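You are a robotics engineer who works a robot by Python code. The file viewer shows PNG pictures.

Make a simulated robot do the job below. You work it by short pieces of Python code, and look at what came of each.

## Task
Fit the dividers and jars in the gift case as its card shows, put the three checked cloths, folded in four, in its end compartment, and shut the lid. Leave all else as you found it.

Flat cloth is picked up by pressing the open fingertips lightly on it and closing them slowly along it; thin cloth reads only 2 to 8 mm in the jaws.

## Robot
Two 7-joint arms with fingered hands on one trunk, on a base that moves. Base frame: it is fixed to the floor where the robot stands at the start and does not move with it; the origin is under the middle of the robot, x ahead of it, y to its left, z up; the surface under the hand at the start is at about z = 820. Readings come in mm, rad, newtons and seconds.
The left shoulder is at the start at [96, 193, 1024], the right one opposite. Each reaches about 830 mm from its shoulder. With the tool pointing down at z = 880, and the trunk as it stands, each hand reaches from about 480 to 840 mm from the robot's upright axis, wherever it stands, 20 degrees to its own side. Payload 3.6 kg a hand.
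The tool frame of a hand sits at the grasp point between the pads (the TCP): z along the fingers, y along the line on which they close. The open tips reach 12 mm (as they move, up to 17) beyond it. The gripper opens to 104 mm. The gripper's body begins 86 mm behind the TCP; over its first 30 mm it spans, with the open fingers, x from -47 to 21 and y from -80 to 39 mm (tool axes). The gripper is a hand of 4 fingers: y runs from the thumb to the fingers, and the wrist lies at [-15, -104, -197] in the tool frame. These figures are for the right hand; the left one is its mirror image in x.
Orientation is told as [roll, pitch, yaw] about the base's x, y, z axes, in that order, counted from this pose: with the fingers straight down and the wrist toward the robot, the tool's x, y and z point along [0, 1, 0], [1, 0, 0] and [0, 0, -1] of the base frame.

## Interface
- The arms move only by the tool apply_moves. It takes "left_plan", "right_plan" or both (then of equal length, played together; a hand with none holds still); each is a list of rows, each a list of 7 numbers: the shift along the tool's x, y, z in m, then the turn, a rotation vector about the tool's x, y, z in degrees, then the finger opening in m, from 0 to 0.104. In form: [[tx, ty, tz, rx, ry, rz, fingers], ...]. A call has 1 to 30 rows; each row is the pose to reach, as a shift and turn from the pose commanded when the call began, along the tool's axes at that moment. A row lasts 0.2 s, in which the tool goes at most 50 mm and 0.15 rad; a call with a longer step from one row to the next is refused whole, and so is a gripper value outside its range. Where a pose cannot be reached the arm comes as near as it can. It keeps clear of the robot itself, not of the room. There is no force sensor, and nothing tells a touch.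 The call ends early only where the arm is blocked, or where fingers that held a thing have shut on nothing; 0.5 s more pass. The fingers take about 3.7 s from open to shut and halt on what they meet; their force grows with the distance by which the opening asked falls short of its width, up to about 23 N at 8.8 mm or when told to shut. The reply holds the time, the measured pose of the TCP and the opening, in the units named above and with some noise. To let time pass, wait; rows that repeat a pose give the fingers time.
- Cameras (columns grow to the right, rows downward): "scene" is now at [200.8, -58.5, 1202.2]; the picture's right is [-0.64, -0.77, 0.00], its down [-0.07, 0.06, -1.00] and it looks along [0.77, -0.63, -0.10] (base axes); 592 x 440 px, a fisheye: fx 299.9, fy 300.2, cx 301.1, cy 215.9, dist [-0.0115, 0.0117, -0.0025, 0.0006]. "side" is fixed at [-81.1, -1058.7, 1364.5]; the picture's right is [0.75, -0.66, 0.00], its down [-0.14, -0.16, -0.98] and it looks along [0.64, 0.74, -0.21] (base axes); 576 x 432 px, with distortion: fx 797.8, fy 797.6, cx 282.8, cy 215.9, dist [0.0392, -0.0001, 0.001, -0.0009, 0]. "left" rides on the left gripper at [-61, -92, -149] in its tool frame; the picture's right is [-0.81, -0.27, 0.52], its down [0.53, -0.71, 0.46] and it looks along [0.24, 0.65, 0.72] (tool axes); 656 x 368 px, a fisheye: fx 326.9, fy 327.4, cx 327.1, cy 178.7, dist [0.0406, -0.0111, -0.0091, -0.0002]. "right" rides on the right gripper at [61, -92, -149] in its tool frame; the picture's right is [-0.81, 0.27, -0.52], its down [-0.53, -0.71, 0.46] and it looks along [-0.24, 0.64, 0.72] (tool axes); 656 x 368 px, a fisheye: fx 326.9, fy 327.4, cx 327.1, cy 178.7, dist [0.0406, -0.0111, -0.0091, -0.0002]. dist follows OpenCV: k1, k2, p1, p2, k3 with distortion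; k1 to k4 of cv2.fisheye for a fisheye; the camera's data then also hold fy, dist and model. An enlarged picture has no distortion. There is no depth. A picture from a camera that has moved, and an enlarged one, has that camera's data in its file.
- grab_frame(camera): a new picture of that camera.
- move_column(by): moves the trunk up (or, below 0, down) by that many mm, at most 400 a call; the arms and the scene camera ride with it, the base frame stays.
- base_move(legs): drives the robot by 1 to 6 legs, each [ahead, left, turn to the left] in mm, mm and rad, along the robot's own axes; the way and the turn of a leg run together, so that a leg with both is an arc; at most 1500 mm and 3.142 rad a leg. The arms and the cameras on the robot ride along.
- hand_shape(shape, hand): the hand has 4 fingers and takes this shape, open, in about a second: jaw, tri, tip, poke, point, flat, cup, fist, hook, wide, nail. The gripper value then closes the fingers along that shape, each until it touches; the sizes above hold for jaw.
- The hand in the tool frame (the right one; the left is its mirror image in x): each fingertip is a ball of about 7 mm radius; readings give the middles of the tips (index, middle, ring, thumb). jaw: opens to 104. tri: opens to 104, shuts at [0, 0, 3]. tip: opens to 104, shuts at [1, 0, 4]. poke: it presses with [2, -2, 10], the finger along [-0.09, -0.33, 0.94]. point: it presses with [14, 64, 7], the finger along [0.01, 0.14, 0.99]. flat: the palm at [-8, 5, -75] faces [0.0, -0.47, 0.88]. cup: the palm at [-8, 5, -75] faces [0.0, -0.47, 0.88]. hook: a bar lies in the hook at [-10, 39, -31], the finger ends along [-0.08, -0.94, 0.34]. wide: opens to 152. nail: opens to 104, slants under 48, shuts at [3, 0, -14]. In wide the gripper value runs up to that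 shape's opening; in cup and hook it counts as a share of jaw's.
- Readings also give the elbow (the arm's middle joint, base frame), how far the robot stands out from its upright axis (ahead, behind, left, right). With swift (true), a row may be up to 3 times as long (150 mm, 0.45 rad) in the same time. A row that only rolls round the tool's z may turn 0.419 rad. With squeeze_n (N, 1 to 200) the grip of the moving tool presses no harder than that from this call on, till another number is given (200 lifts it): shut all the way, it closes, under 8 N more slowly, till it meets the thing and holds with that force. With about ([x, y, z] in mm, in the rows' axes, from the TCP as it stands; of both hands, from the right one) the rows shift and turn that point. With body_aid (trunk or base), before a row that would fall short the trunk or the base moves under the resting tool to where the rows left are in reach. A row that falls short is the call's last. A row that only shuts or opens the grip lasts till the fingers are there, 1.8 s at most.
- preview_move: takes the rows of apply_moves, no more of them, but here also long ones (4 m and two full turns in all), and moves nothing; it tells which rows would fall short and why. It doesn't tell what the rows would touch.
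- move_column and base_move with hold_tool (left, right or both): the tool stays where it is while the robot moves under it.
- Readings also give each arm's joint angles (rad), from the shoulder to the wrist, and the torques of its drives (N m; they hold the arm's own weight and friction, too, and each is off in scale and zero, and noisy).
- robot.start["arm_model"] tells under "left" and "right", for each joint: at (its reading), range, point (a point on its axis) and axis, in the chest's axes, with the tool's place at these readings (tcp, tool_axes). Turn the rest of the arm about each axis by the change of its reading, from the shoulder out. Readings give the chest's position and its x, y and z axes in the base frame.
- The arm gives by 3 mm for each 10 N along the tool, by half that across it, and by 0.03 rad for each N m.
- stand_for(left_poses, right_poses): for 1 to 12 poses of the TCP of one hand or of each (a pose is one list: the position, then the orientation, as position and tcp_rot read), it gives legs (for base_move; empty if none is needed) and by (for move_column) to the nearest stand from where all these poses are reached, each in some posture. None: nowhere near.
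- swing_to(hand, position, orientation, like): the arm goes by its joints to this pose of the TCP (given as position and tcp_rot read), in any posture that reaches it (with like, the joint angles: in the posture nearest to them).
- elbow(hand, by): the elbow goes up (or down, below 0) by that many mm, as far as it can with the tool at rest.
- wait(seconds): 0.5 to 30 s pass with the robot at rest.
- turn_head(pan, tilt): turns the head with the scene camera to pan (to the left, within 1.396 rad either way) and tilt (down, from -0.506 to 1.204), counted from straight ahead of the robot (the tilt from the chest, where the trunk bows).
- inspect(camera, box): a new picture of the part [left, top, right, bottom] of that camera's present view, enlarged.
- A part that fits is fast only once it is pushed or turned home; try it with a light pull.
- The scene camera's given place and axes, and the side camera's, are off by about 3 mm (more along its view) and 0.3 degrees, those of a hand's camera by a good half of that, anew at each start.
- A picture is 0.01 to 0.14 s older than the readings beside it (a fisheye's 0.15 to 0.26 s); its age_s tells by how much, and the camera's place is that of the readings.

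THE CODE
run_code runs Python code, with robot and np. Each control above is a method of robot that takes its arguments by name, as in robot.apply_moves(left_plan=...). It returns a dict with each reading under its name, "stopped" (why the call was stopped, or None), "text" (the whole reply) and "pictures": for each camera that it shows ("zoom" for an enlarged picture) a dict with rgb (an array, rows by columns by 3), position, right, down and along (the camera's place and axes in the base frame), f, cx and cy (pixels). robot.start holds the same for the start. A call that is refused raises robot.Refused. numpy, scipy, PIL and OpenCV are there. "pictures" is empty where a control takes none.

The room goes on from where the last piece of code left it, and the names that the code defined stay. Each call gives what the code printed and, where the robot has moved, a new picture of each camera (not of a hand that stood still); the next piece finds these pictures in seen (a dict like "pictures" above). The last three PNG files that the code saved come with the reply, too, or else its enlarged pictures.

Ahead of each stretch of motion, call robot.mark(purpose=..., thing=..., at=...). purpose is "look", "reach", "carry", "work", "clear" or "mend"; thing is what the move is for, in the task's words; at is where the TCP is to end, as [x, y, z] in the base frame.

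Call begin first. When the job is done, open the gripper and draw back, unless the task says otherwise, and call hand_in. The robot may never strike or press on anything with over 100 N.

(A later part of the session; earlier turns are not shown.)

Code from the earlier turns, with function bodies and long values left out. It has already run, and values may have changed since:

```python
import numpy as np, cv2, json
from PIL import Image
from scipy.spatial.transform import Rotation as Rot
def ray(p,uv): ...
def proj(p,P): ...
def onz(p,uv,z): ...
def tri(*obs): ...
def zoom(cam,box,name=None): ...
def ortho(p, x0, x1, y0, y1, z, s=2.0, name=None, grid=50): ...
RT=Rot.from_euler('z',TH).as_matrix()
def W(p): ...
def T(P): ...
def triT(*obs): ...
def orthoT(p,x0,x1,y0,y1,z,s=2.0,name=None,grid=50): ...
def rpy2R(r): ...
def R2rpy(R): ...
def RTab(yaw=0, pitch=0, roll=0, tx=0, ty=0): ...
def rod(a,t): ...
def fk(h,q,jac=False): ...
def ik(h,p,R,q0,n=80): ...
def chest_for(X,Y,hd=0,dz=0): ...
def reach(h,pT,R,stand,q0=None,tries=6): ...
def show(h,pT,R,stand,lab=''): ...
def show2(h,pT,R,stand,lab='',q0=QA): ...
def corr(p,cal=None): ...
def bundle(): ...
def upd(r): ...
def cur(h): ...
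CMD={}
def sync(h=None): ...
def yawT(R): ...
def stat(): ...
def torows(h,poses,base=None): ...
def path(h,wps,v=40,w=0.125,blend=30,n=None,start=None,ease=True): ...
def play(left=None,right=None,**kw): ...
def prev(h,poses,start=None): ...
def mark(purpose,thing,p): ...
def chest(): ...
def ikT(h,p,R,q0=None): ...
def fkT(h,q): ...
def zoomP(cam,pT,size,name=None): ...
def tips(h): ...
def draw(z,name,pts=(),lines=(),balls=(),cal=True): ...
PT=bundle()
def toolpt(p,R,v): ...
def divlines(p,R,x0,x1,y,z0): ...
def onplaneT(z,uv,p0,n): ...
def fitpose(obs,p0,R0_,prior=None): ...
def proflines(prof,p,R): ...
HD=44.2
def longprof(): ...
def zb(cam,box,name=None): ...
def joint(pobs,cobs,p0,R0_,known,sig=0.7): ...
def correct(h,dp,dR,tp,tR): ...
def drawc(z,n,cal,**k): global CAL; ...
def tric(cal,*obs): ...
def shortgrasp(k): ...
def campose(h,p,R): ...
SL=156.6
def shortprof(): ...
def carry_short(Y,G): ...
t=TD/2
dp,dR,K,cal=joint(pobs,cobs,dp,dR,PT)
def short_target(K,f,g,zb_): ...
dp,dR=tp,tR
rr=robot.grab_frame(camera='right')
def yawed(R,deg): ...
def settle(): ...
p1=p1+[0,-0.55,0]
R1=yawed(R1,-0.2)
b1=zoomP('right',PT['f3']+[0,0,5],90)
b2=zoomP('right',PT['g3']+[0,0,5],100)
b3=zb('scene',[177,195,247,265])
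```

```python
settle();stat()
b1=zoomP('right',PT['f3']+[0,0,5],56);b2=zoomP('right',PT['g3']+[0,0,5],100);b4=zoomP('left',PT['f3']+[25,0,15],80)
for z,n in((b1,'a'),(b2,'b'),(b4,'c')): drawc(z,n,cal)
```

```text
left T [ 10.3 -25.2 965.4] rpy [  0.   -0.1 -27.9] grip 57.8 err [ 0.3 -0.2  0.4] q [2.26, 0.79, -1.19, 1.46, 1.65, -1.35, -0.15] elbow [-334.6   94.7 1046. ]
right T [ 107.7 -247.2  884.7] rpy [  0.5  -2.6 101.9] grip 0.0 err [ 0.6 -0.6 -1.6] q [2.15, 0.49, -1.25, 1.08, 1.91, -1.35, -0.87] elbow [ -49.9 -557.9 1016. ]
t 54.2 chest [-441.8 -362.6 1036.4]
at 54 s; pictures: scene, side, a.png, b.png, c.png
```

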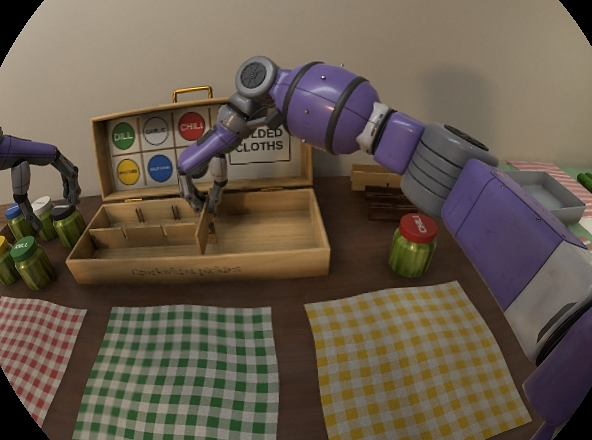

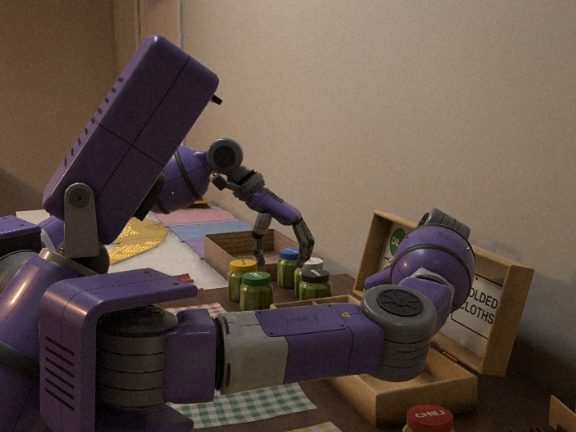

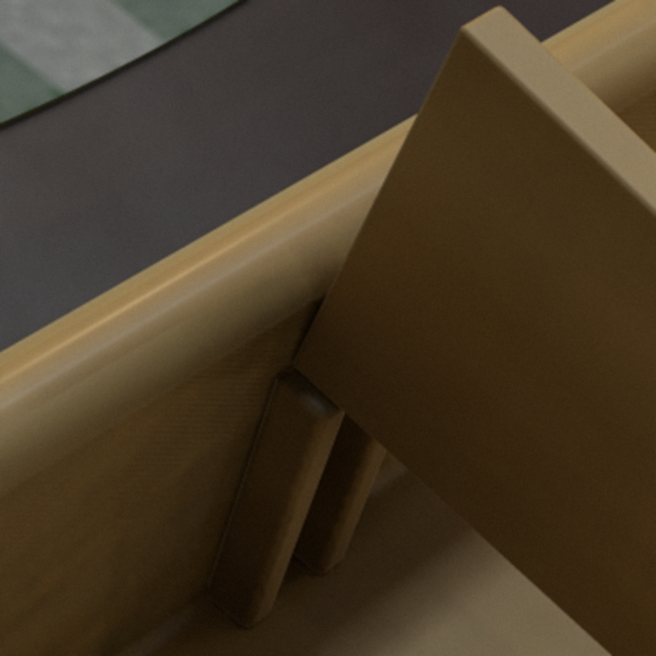

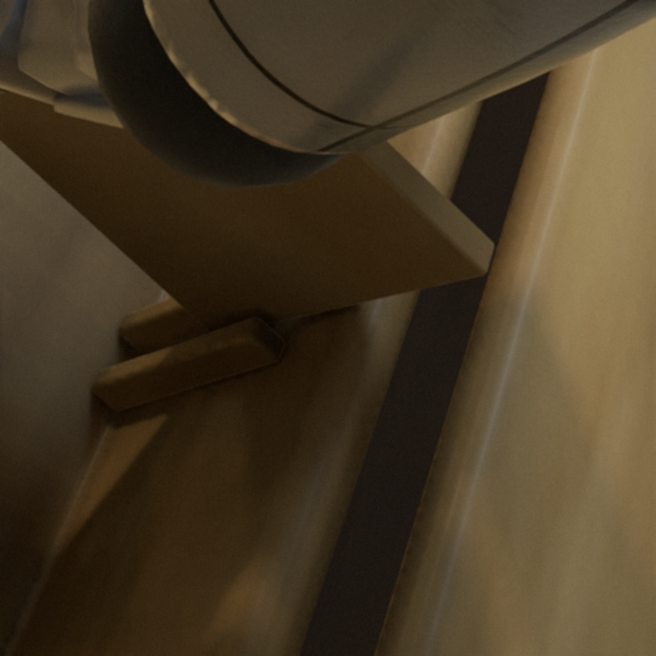

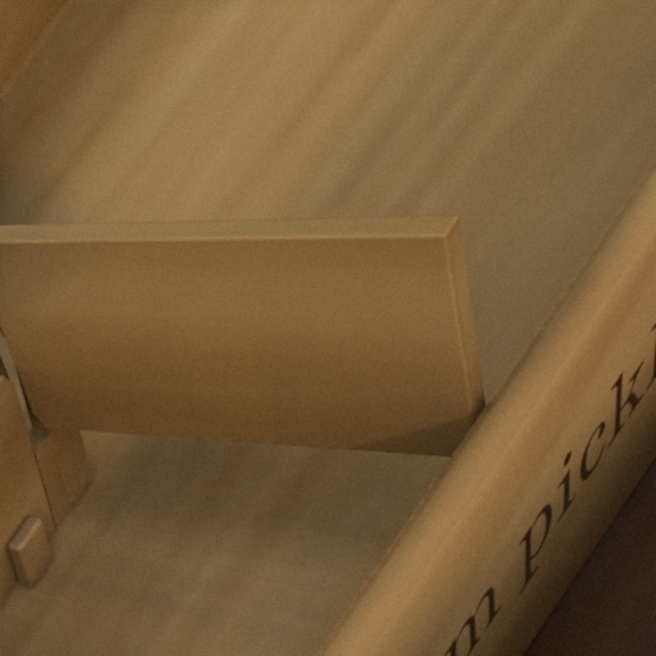

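```python
def turnT(R,axis,deg): return RT@Rot.from_euler(axis,deg,degrees=True).as_matrix()@RT.T@R
pc,Rc,_=CMD['right']
Ra=yawed(Rc,-0.5);pa=pc+[-0.3,0.9,0]
mark('mend','first short divider',pa-[0,0,27])
play(right=[(pa,Ra,0),(pa,turnT(Ra,'y',-1.2),0),(pa+[0,0,-2],turnT(Ra,'y',-2.5),0),(pa+[0,0,-4],turnT(Ra,'y',-3.6),0)])
settle();stat()
b1=zoomP('right',PT['f3']+[0,0,5],70);b2=zoomP('right',PT['g3']+[0,0,5],100);b3=zb('scene',[177,195,247,265])
for z,n in((b1,'a'),(b2,'b'),(b3,'c')): drawc(z,n,cal)
```

```text
left T [ 10.2 -25.3 965.4] rpy [  0.   -0.1 -27.9] grip 57.8 err [ 0.2 -0.3  0.4] q [2.26, 0.79, -1.19, 1.46, 1.65, -1.35, -0.15] elbow [-334.6   94.7 1046. ]
right T [ 107.4 -246.6  882.5] rpy [ -2.7  -2.  101.3] grip 0.0 err [ 0.7 -0.9  0.2] q [2.14, 0.52, -1.26, 1.17, 1.87, -1.3, -0.84] elbow [ -50.7 -567.7 1014. ]
t 55.8 chest [-441.9 -362.6 1036.4]
at 56 s; pictures: scene, right, side, a.png, b.png, c.png
```

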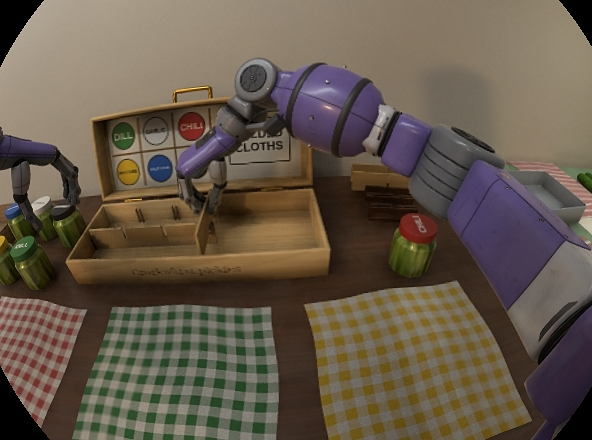

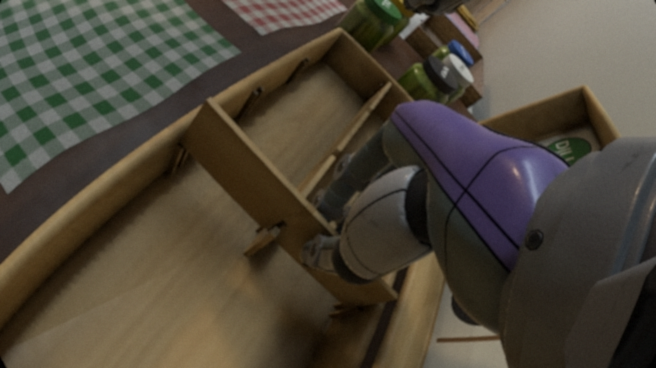

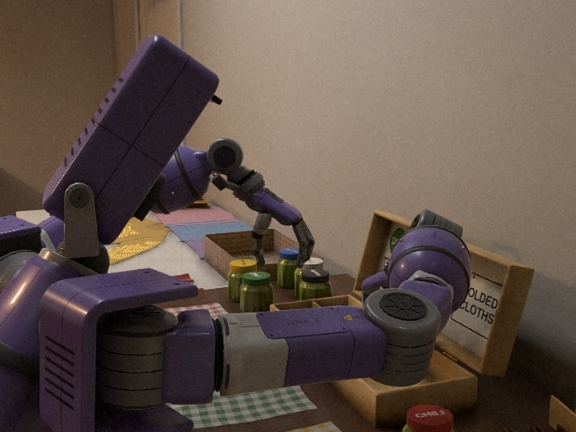

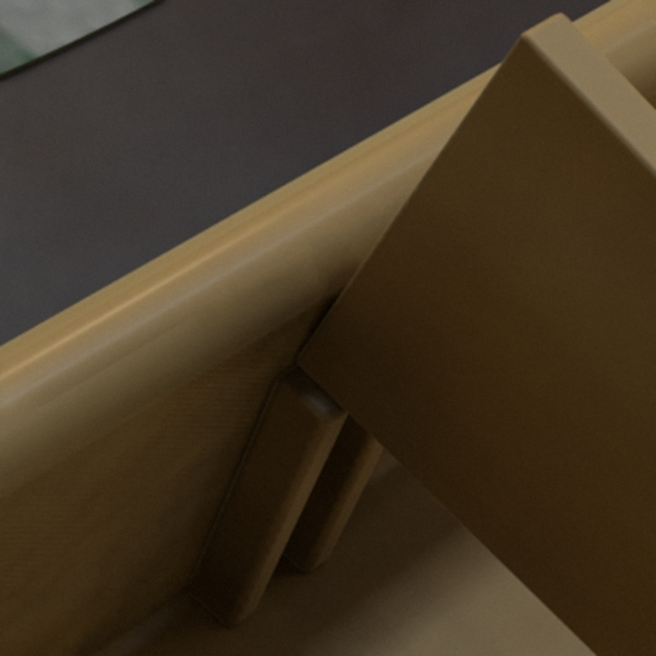

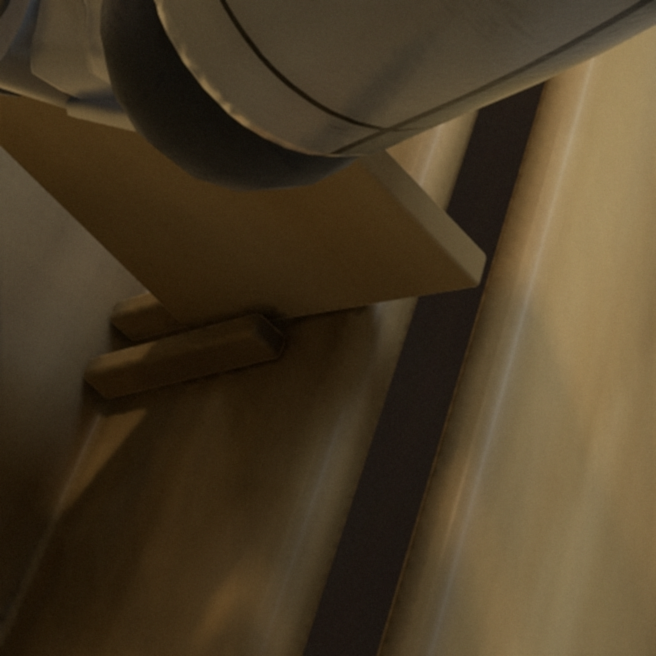

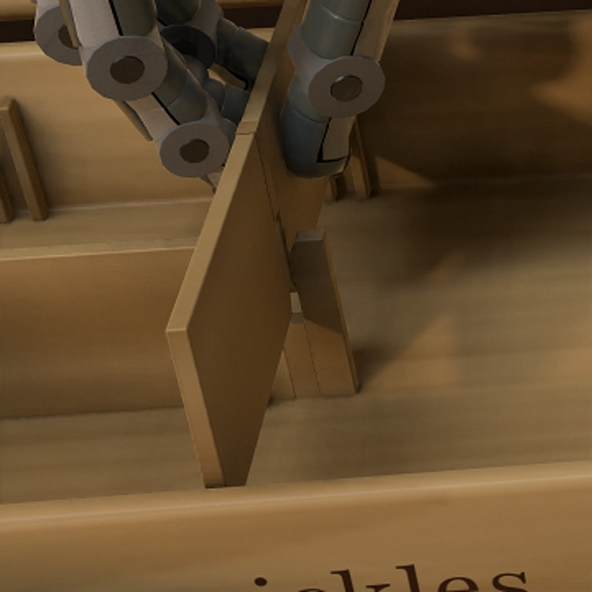

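```python
b4=zoomP('left',PT['f3']+[45,0,20],110);b5=zb('right',[225,190,315,280])
draw(b4,'a');draw(b5,'b')
pobs=[(b1,(0,-t,0),(524,35)),(b1,(0,t,0),(561,13)),(b1,(0,-t,-HD),(299,361)),
 (b2,(SL,-t,0),(480,285)),(b2,(SL,t,0),(487,258)),(b3,(0,t,0),(167,330)),(b3,(0,-t,0),(187,331))]
cobs=[(b3,'stub',(326,237))]
K2=dict(PT);K2.update(K)
dp,dR,_,cal2=joint(pobs,cobs,dp-[0,0,15],np.eye(3),K2)
for s in(0,SL/2,SL): print(s,dp+dR@np.array([s,0,-HD]),dp+dR@np.array([s,0,0]))
```

```text
resid [0.6 0.2 0.7 0.7 0.6 1.2 1.6 0.4]
right [-0.48, -0.36, 0.56, 0.03, -0.03, 0.01]
scene [-0.05, -0.12, 0.04, 0.0, -0.03, 0.0]
{'stub': [84.3, -257.8, 868.7]}
pos [   9.7 -247.2  904.3] rpy [-0.74, 5.98, 0.68]
0 [   5.1 -247.8  860.4] [   9.7 -247.2  904.3]
78.3 [  82.9 -246.9  852.2] [  87.5 -246.3  896.2]
156.6 [ 160.8 -246.   844. ] [ 165.4 -245.4  888. ]
at 56 s; pictures: a.png, b.png
```

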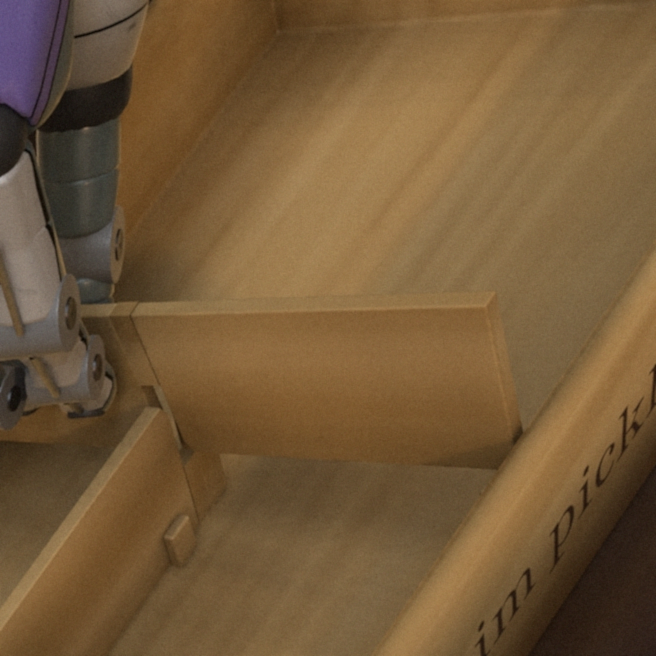

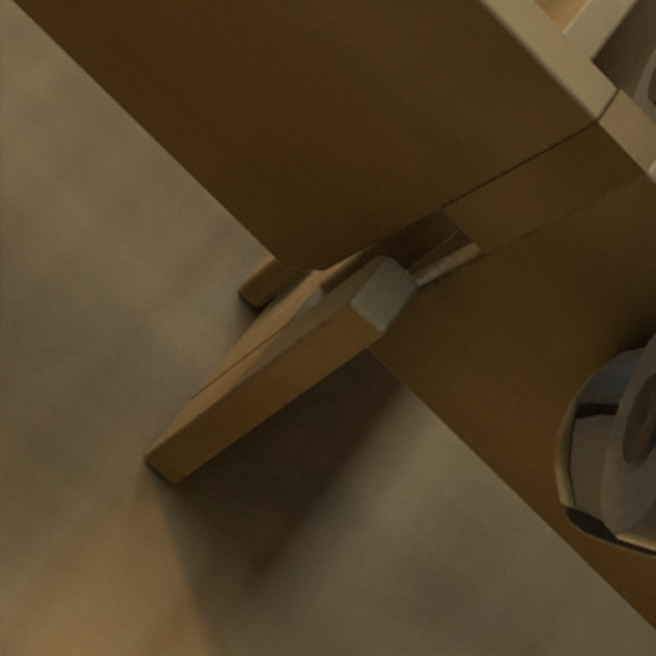

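```python
tp,tR=short_target(K,'f3','g3',862.0)
pm,Rm=cur('right')
def correct_m(h,dp,dR,tp,tR,keepz=True):
    # from the measured pose, so that the present tracking error is not carried over sideways
    p,R=cur(h);D=tR@dR.T
    return np.array(tp)+D@(p-dp),RT@D@RT.T@R
p1,R1=correct_m('right',dp,dR,tp+[-0.8,0,0],tR);p1=p1+[-0.4,0.3,1.0];print(p1,yawT(R1))
mark('mend','first short divider',p1)
play(right=path('right',[(p1,R1,0)],v=4,w=0.03))
settle();stat()
b1=zoomP('right',PT['f3']+[0,0,20],80);b2=zoomP('right',PT['g3']+[0,0,15],100);b3=zb('scene',[177,193,247,263])
for z,n in((b1,'a'),(b2,'b'),(b3,'c')): drawc(z,n,cal)
```

```text
[ 106.5 -246.4  895.7] [ -8.7  -1.6 100.6]
left T [ 10.2 -25.2 965.5] rpy [ -0.   -0.2 -27.9] grip 57.8 err [ 0.2 -0.2  0.5] q [2.26, 0.79, -1.19, 1.46, 1.65, -1.35, -0.15] elbow [-334.6   94.7 1046. ]
right T [ 106.6 -247.2  894.5] rpy [ -8.7  -1.2 100.7] grip 0.0 err [ 0.1 -0.8 -1.2] q [2.18, 0.58, -1.29, 1.31, 1.81, -1.22, -0.78] elbow [ -53.  -585.4 1023. ]
t 57.5 chest [-441.9 -362.5 1036.2]
at 58 s; pictures: scene, right, side, a.png, b.png, c.png
```

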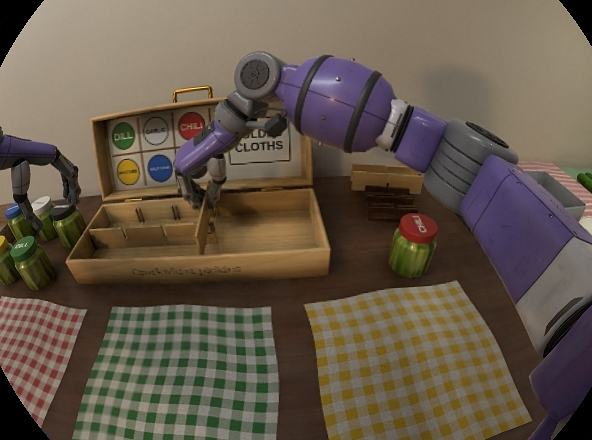

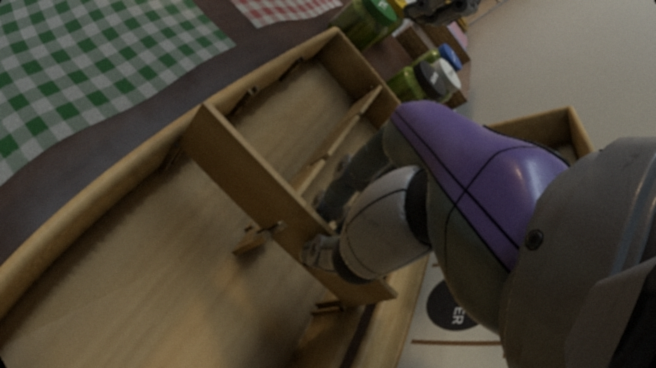

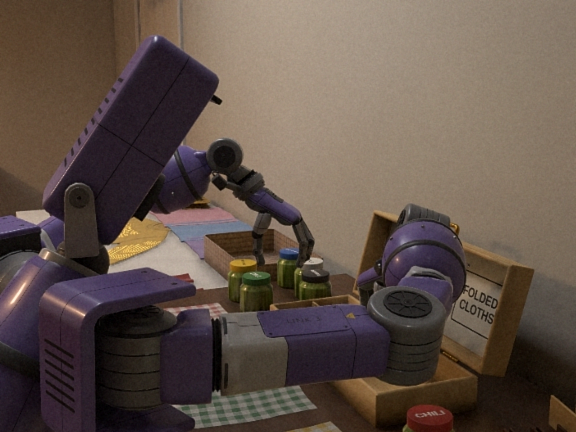

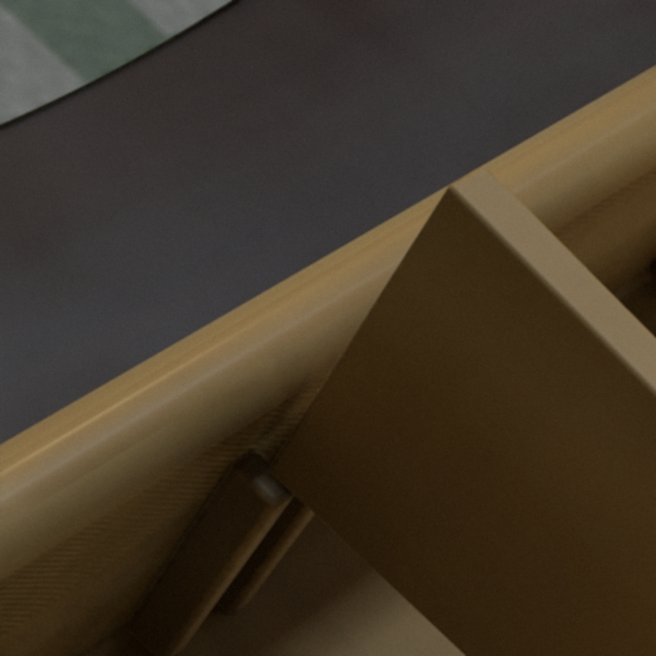

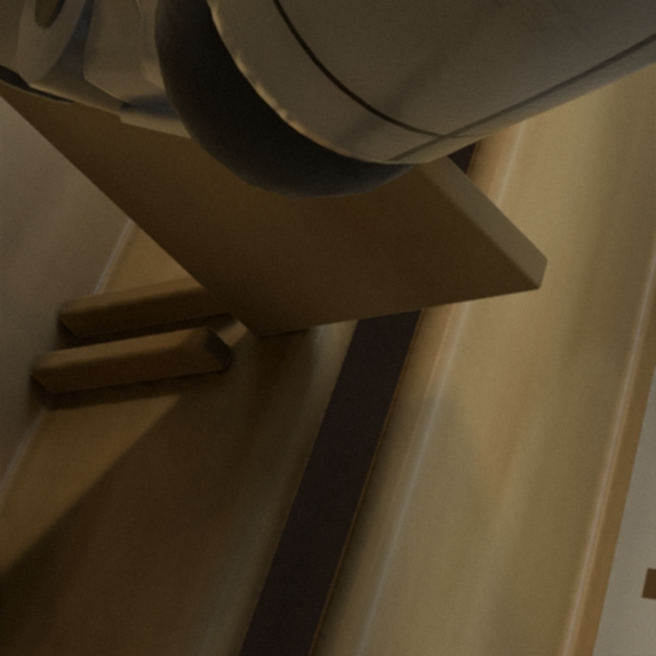

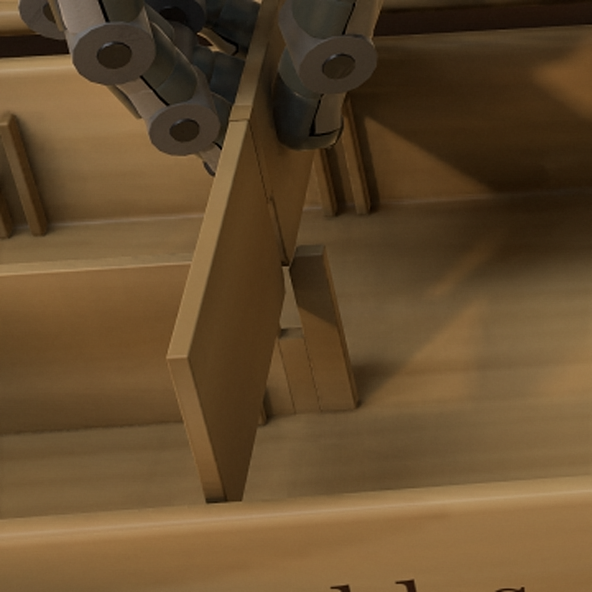

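```python
for n in('f','g'):
    for i in(1,2,3):
        PT['%s%dr'%(n,i)]=K2['%s%d'%(n,i)]+[0,-4.25,0];PT['%s%dl'%(n,i)]=K2['%s%d'%(n,i)]+[0,4.25,0]
K2.update({k:v for k,v in PT.items() if k[-1] in 'rl' and k[0] in 'fg' and len(k)==3})
b4=zoomP('left',PT['f3']+[60,0,20],130)
pobs=[(b1,(0,-t,0),(449,188)),(b1,(0,t,0),(485,168)),(b1,(0,-t,-HD),(272,474)),
 (b2,(SL,-t,0),(540,288)),(b2,(SL,t,0),(547,261)),(b2,(SL,-t,-HD),(256,336)),(b3,(0,t,0),(167,358)),(b3,(0,-t,0),(187,358)),(b3,(SL/2-2.5,-t,0),(249,121))]
cobs=[(b3,'stub',(324,253)),(b1,'f3r',(258,476)),(b2,'g3r',(215,346)),(b3,'g2r',(6,119))]
dp,dR,K3,cal2=joint(pobs,cobs,tp,np.eye(3),K2,sig=0.25)
for s in(0,SL/2,SL): print(s,dp+dR@np.array([s,0,-HD]),dp+dR@np.array([s,0,0]))
drawc(b4,'a',cal,lines=proflines(shortprof(),dp,dR)[1:])
```

```text
resid [1.7 2.1 1.  0.4 1.3 0.9 0.9 0.5 0.6 1.1 0.4 0.4 0.9]
right [-0.04, 0.9, 1.74, -0.11, 0.02, 0.08]
scene [-0.15, 0.06, 0.03, 0.01, 0.03, 0.04]
{'f3r': [9.3, -250.3, 858.5], 'g2r': [163.6, -170.0, 858.4], 'g3r': [163.6, -250.8, 857.9], 'stub': [84.2, -257.7, 868.6]}
pos [   8.7 -247.3  902.1] rpy [0.4, -1.18, 0.29]
0 [   9.6 -247.   857.9] [   8.7 -247.3  902.1]
78.3 [  87.9 -246.6  859.6] [  87.  -246.9  903.8]
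156.6 [ 166.2 -246.2  861.2] [ 165.3 -246.5  905.4]
at 58 s; pictures: a.png
```

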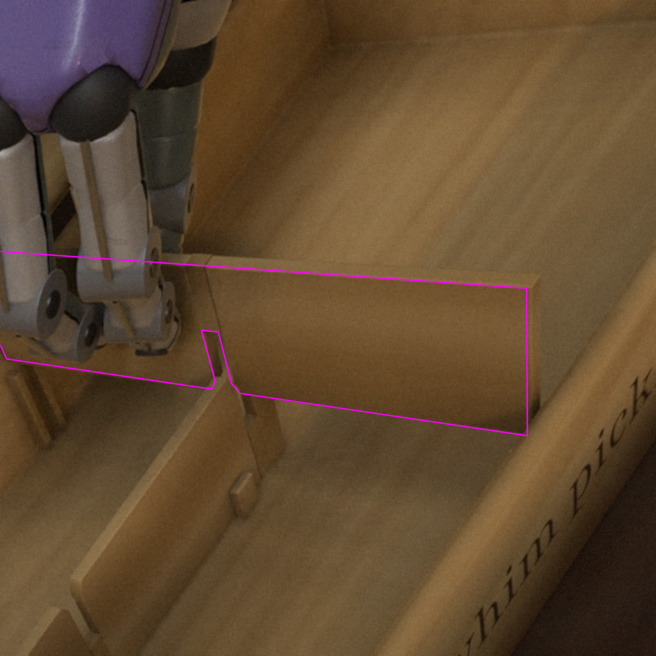

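```python
pc,Rc,_=CMD['right']
Ra=yawed(Rc,-0.5);pa=pc+[-1.1,0.4,0]
mark('mend','first short divider',pa-[0,0,36])
play(right=[(pa+[0,0,0.5],Ra,0),(pa+[0,0,-1],Ra,0),(pa+[0,0,-3.5],Ra,0),(pa+[0,0,-7],Ra,0),(pa+[0,0,-11],Ra,0)])
settle();stat()
b1=zoomP('right',PT['f3']+[0,0,10],80);b2=zoomP('right',PT['g3']+[0,0,10],100);b3=zb('scene',[177,195,247,265])
for z,n in((b1,'a'),(b2,'b'),(b3,'c')): drawc(z,n,cal)
```

```text
left T [ 10.4 -25.3 965.4] rpy [  0.   -0.1 -27.9] grip 57.8 err [ 0.4 -0.3  0.4] q [2.26, 0.79, -1.19, 1.46, 1.65, -1.35, -0.15] elbow [-334.6   94.7 1046. ]
right T [ 106.8 -246.9  882.9] rpy [ -8.6  -1.2 100.1] grip 0.0 err [ 1.4 -0.9 -1.8] q [2.15, 0.58, -1.29, 1.32, 1.79, -1.2, -0.77] elbow [ -52.7 -586.4 1017. ]
t 59.5 chest [-441.7 -362.6 1036.2]
at 59 s; pictures: scene, right, side, a.png, b.png, c.png
```

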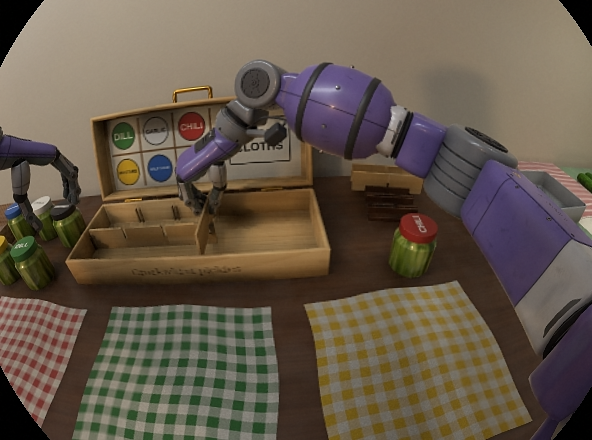

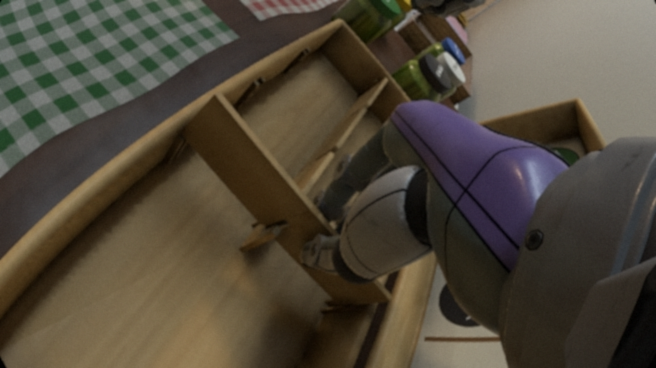

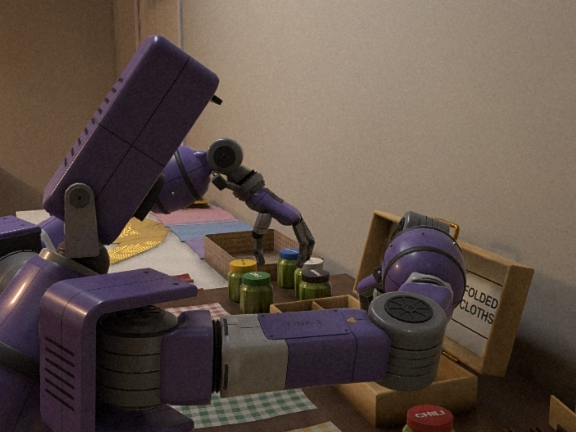

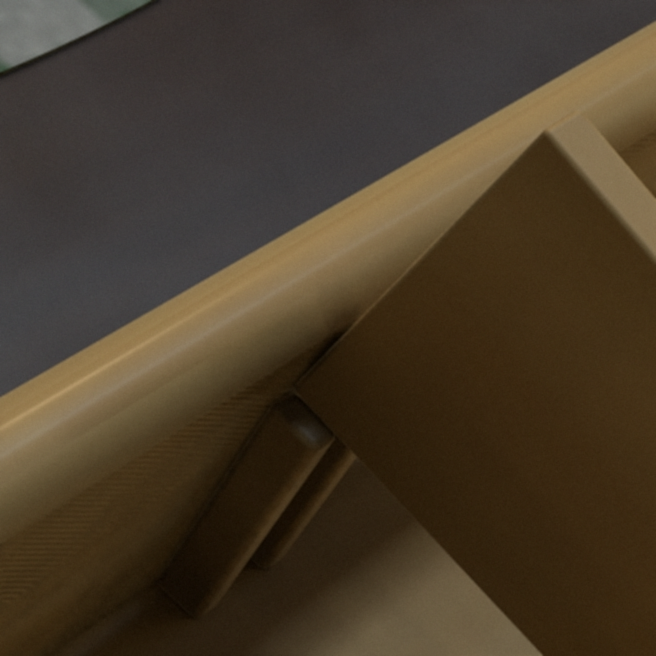

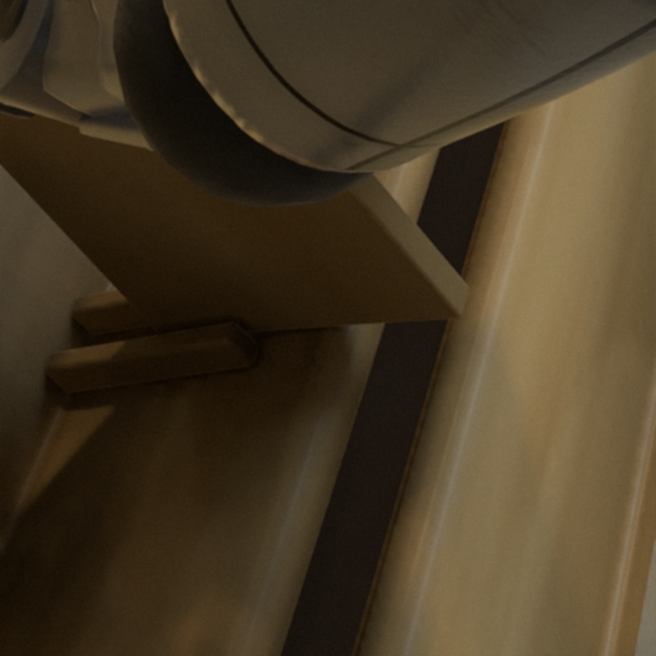

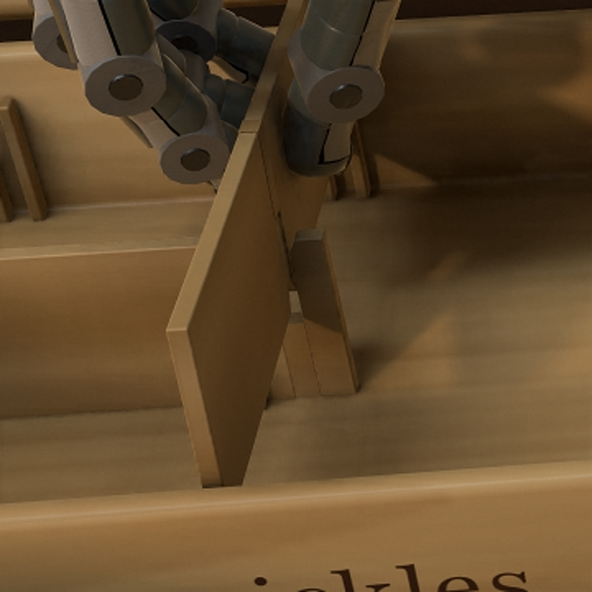

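```python
pobs=[(b1,(0,-t,0),(547,131)),(b1,(0,t,0),(584,113)),(b1,(0,-t,-HD),(295,390)),
 (b2,(SL,-t,0),(460,318)),(b2,(SL,t,0),(470,290)),(b3,(0,t,0),(167,331)),(b3,(0,-t,0),(187,331)),(b3,(SL/2-2.5,-t,0),(259,134))]
cobs=[(b3,'stub',(326,237)),(b1,'f3r',(303,420)),(b2,'g3r',(243,343)),(b3,'g2r',(6,102))]
dp,dR,K3,cal2=joint(pobs,cobs,dp,dR,K2,sig=0.25)
for s in(0,SL): print(s,dp+dR@np.array([s,0,-HD]),dp+dR@np.array([s,0,0]))
tp,tR=short_target(K,'f3','g3',864.0)
p1,R1=correct_m('right',dp,dR,tp+[-0.6,0,0],tR);p1=p1+[-0.6,0.8,1.2];print(p1,yawT(R1))
mark('mend','first short divider',p1)
play(right=path('right',[(p1,R1,0)],v=4,w=0.03))
settle();stat()
b1=zoomP('right',PT['f3']+[0,0,22],80);b2=zoomP('right',PT['g3']+[0,0,15],100);b3=zb('scene',[177,191,247,261])
for z,n in((b1,'a'),(b2,'b'),(b3,'c')): drawc(z,n,cal)
```

```text
resid [2.1 3.2 1.3 0.6 1.7 0.9 0.7 1.1 2.2 0.2 0.3 1.3]
right [-0.39, 0.74, 1.89, -0.2, 0.01, 0.05]
scene [-0.19, -0.12, 0.22, -0.0, 0.02, 0.0]
{'f3r': [9.4, -250.2, 858.5], 'g2r': [163.6, -170.0, 858.5], 'g3r': [163.5, -250.7, 857.9], 'stub': [84.2, -257.8, 868.6]}
pos [  11.6 -246.9  902.5] rpy [-0.13, 5.79, 0.07]
0 [   7.1 -247.   858.5] [  11.6 -246.9  902.5]
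156.6 [ 162.9 -246.8  842.7] [ 167.4 -246.7  886.7]
[ 103.6 -245.6  899.5] [-14.3  -0.3  99.9]
left T [ 10.2 -25.3 965.5] rpy [  0.   -0.1 -27.9] grip 57.8 err [ 0.2 -0.3  0.5] q [2.26, 0.79, -1.19, 1.46, 1.65, -1.35, -0.15] elbow [-334.6   94.7 1046. ]
right T [ 103.5 -246.3  897.8] rpy [-14.4   0.2 100.1] grip 0.0 err [-0.1 -0.7 -1.7] q [2.18, 0.62, -1.3, 1.43, 1.7, -1.16, -0.7] elbow [ -54.1 -597.4 1024. ]
t 61.5 chest [-441.9 -362.6 1036.2]
at 62 s; pictures: scene, right, side, a.png, b.png, c.png
```

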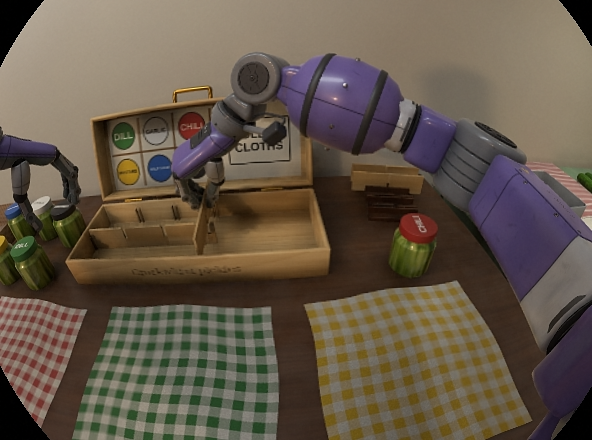

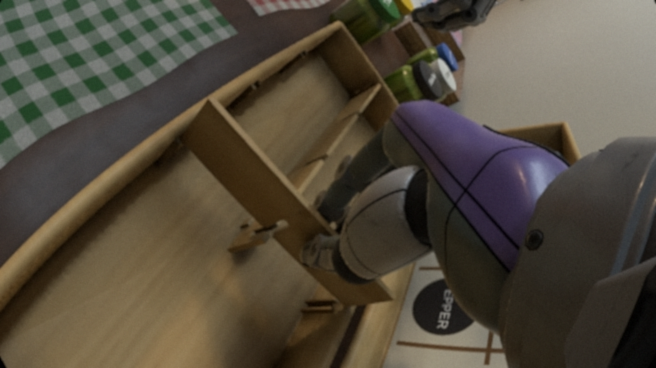

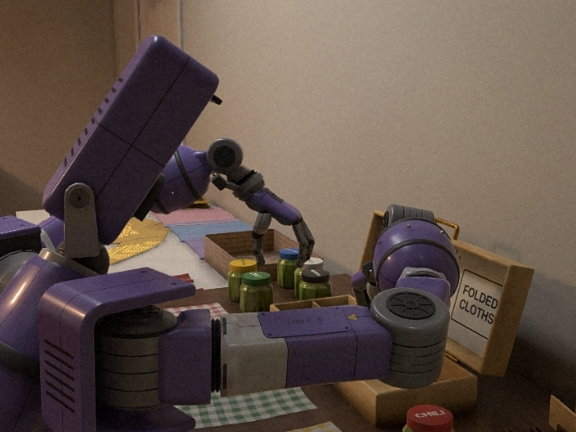

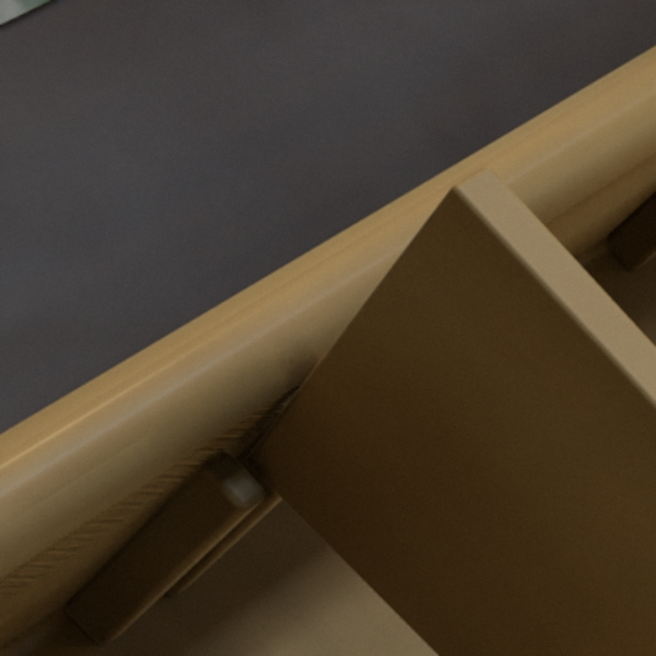

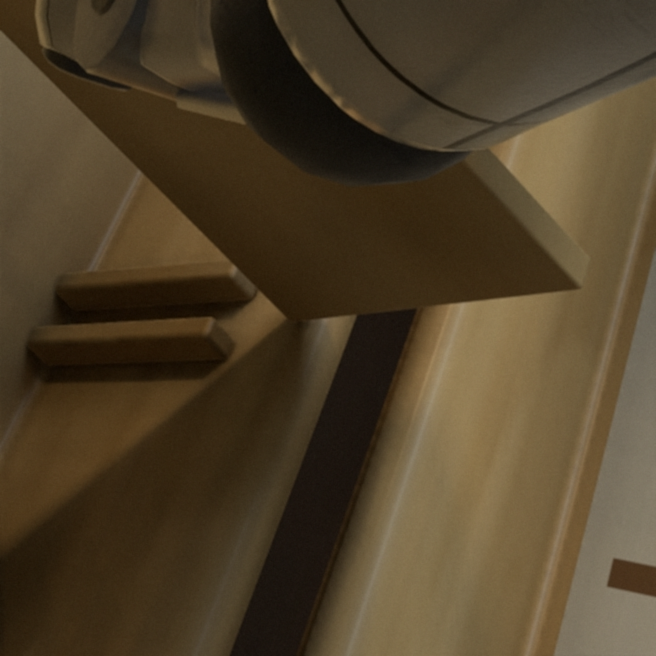

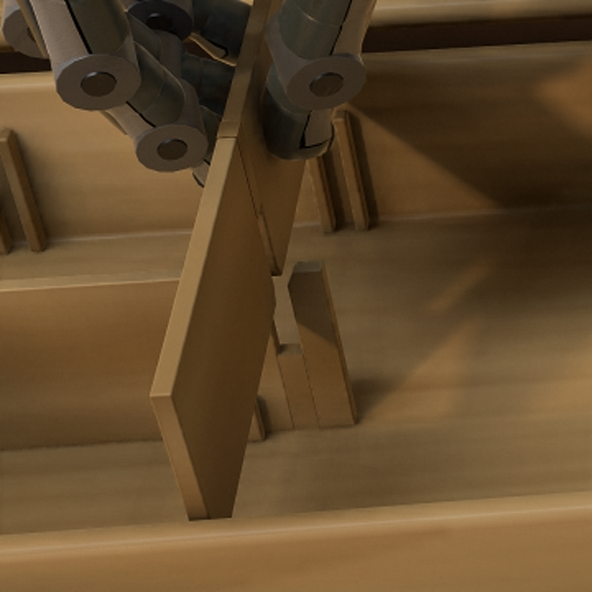

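```python
pobs=[(b1,(0,-t,0),(454,188)),(b1,(0,t,0),(488,168)),(b1,(0,-t,-HD),(251,464)),
 (b2,(SL,-t,0),(582,286)),(b2,(SL,t,0),(589,260)),(b2,(SL,-t,-HD),(293,321)),(b3,(0,t,0),(150,396)),(b3,(0,-t,0),(171,396)),(b3,(SL/2-2.5,-t,0),(238,138))]
cobs=[(b3,'stub',(323,269)),(b1,'f3r',(236,480)),(b2,'g3r',(220,338)),(b2,'g3l',(241,283)),(b3,'g2r',(4,135)),(b3,'g3r',(340,115))]
dp,dR,K3,cal2=joint(pobs,cobs,tp,np.eye(3),K2,sig=0.25)
for s in(0,SL): print(s,dp+dR@np.array([s,0,-HD]),dp+dR@np.array([s,0,0]))
im=b1['rgb'][380:560,170:350].astype(float);Image.fromarray(np.clip(cv2.resize(im,None,fx=4,fy=4,interpolation=cv2.INTER_CUBIC)*2.6,0,255).astype(np.uint8)).save('a.png')
```

```text
resid [0.6 0.7 0.4 1.4 1.5 1.2 1.3 0.3 1.8 1.5 0.7 1.3 1.8 1.2 1. ]
right [-0.34, 0.96, 1.16, 0.04, -0.05, -0.03]
scene [-0.22, 0.2, 0.02, 0.03, 0.05, 0.02]
{'f3r': [9.3, -250.2, 858.5], 'g2r': [163.6, -170.0, 858.4], 'g3l': [163.6, -242.5, 857.8], 'g3r': [163.6, -250.6, 858.0], 'stub': [84.2, -257.8, 868.6]}
pos [   5.2 -245.   900. ] rpy [0.55, -4.44, -0.53]
0 [   8.6 -244.6  855.9] [   5.2 -245.   900. ]
156.6 [ 164.7 -246.1  868. ] [ 161.3 -246.5  912.1]
at 62 s; pictures: a.png
```

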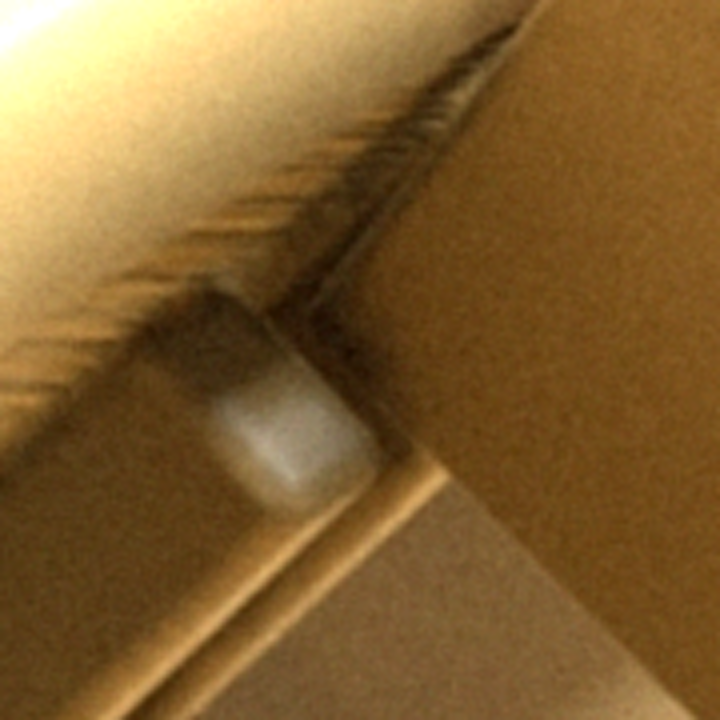

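```python
tp,tR=short_target(K,'f3','g3',853.5);tp[1]+=0.5;tR=Rot.from_euler('z',-0.3,degrees=True).as_matrix()
p1,R1=correct_m('right',dp,dR,tp,tR);p1=p1+[-0.8,0.7,1.5];print(p1,yawT(R1))
play(right=path('right',[(p1,R1,0),(p1-[0,0,6],R1,0)],v=3.5,w=0.025))
settle();stat()
b1=zoomP('right',PT['f3']+[0,0,10],90);b2=zoomP('right',PT['g3']+[0,0,10],100);b3=zb('scene',[177,195,247,265])
for z,n in((b1,'a'),(b2,'b'),(b3,'c')): drawc(z,n,cal)
```

```text
[ 105.3 -245.8  889.4] [ -9.9  -0.1 100.3]
left T [ 10.2 -25.2 965.5] rpy [  0.   -0.1 -27.9] grip 57.8 err [ 0.2 -0.2  0.5] q [2.26, 0.79, -1.19, 1.46, 1.65, -1.35, -0.15] elbow [-334.6   94.7 1046. ]
right T [ 105.1 -246.4  881.7] rpy [-10.1   0.4 100.2] grip 0.0 err [-0.1 -0.6 -1.7] q [2.16, 0.58, -1.3, 1.35, 1.75, -1.2, -0.74] elbow [ -52.8 -586.4 1017. ]
t 63.7 chest [-441.9 -362.6 1036.2]
at 64 s; pictures: scene, right, side, a.png, b.png, c.png
```

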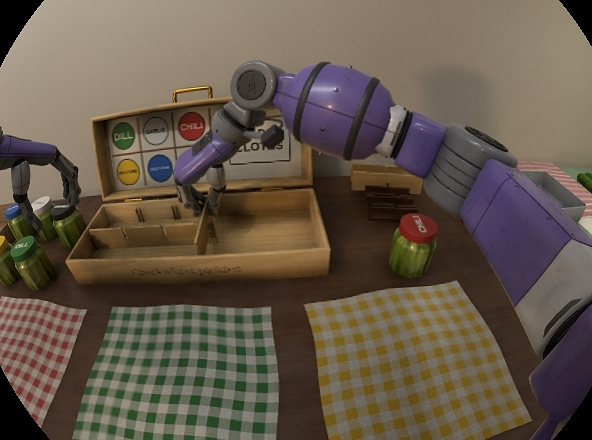

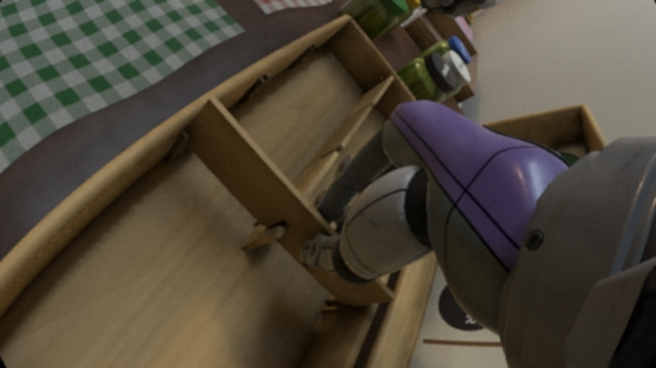

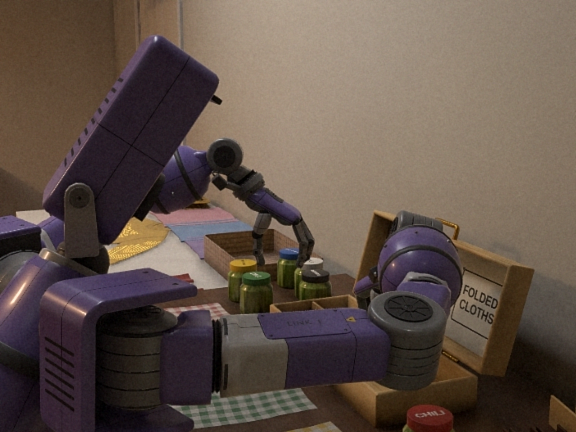

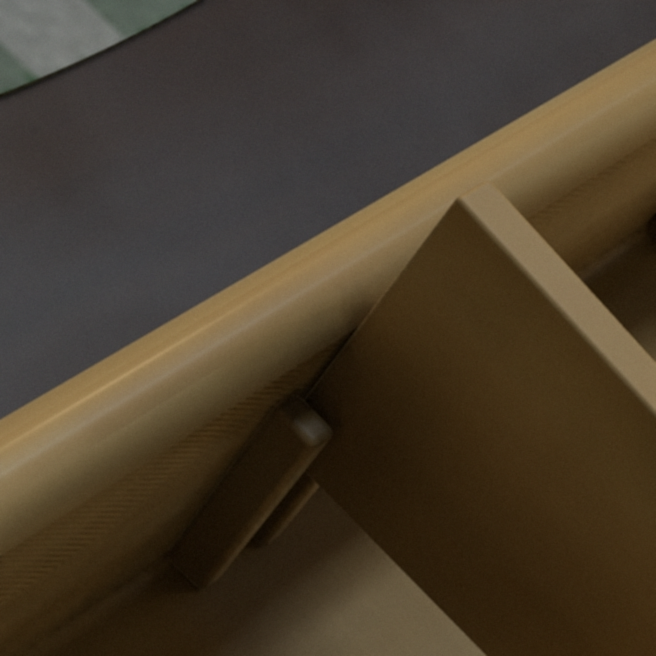

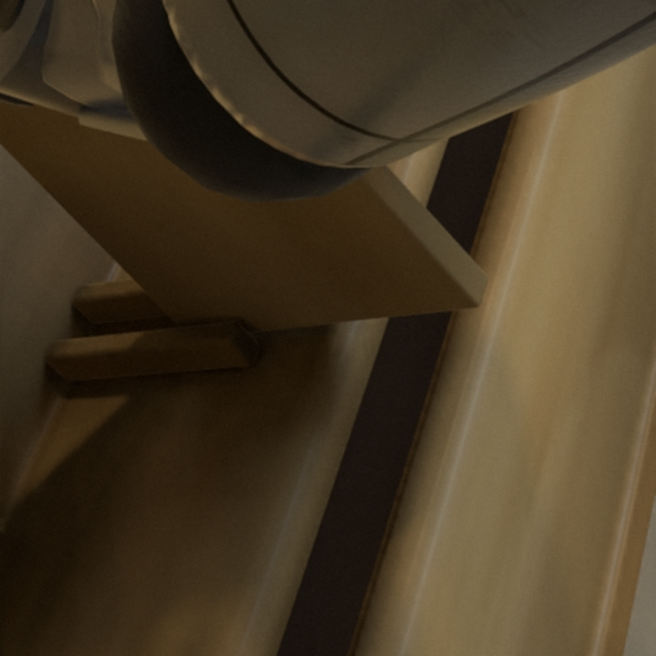

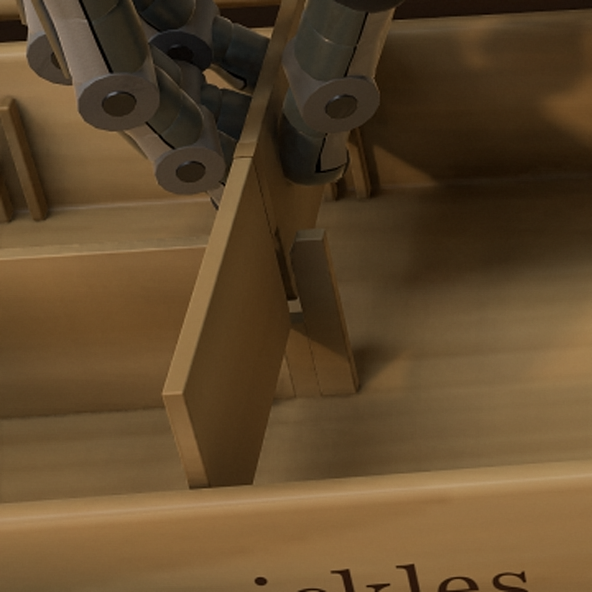

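```python
pc,Rc,_=CMD['right']
p2=pc+[0,-0.4,-25]
mark('work','first short divider',p2)
play(right=path('right',[(p2,Rc,0)],v=5))
settle();stat()
b1=zb('right',[140,80,420,360]);b3=zb('scene',[167,195,247,275]);b4=zoomP('left',PT['f3']+[70,0,0],150)
for z,n in((b1,'a'),(b3,'b'),(b4,'c')): drawc(z,n,cal)
```

```text
left T [ 10.1 -25.4 965.5] rpy [ -0.   -0.2 -27.9] grip 57.8 err [ 0.1 -0.4  0.5] q [2.26, 0.79, -1.19, 1.46, 1.65, -1.35, -0.15] elbow [-334.6   94.7 1046. ]
right T [ 105.3 -246.6  858.6] rpy [-10.2   0.2 100.2] grip 0.0 err [ 0.  -0.4  0.2] q [2.12, 0.6, -1.32, 1.36, 1.74, -1.15, -0.76] elbow [ -53.6 -589.8 1008. ]
t 65.8 chest [-442.3 -362.8 1036.7]
at 66 s; pictures: scene, right, side, a.png, b.png, c.png
```

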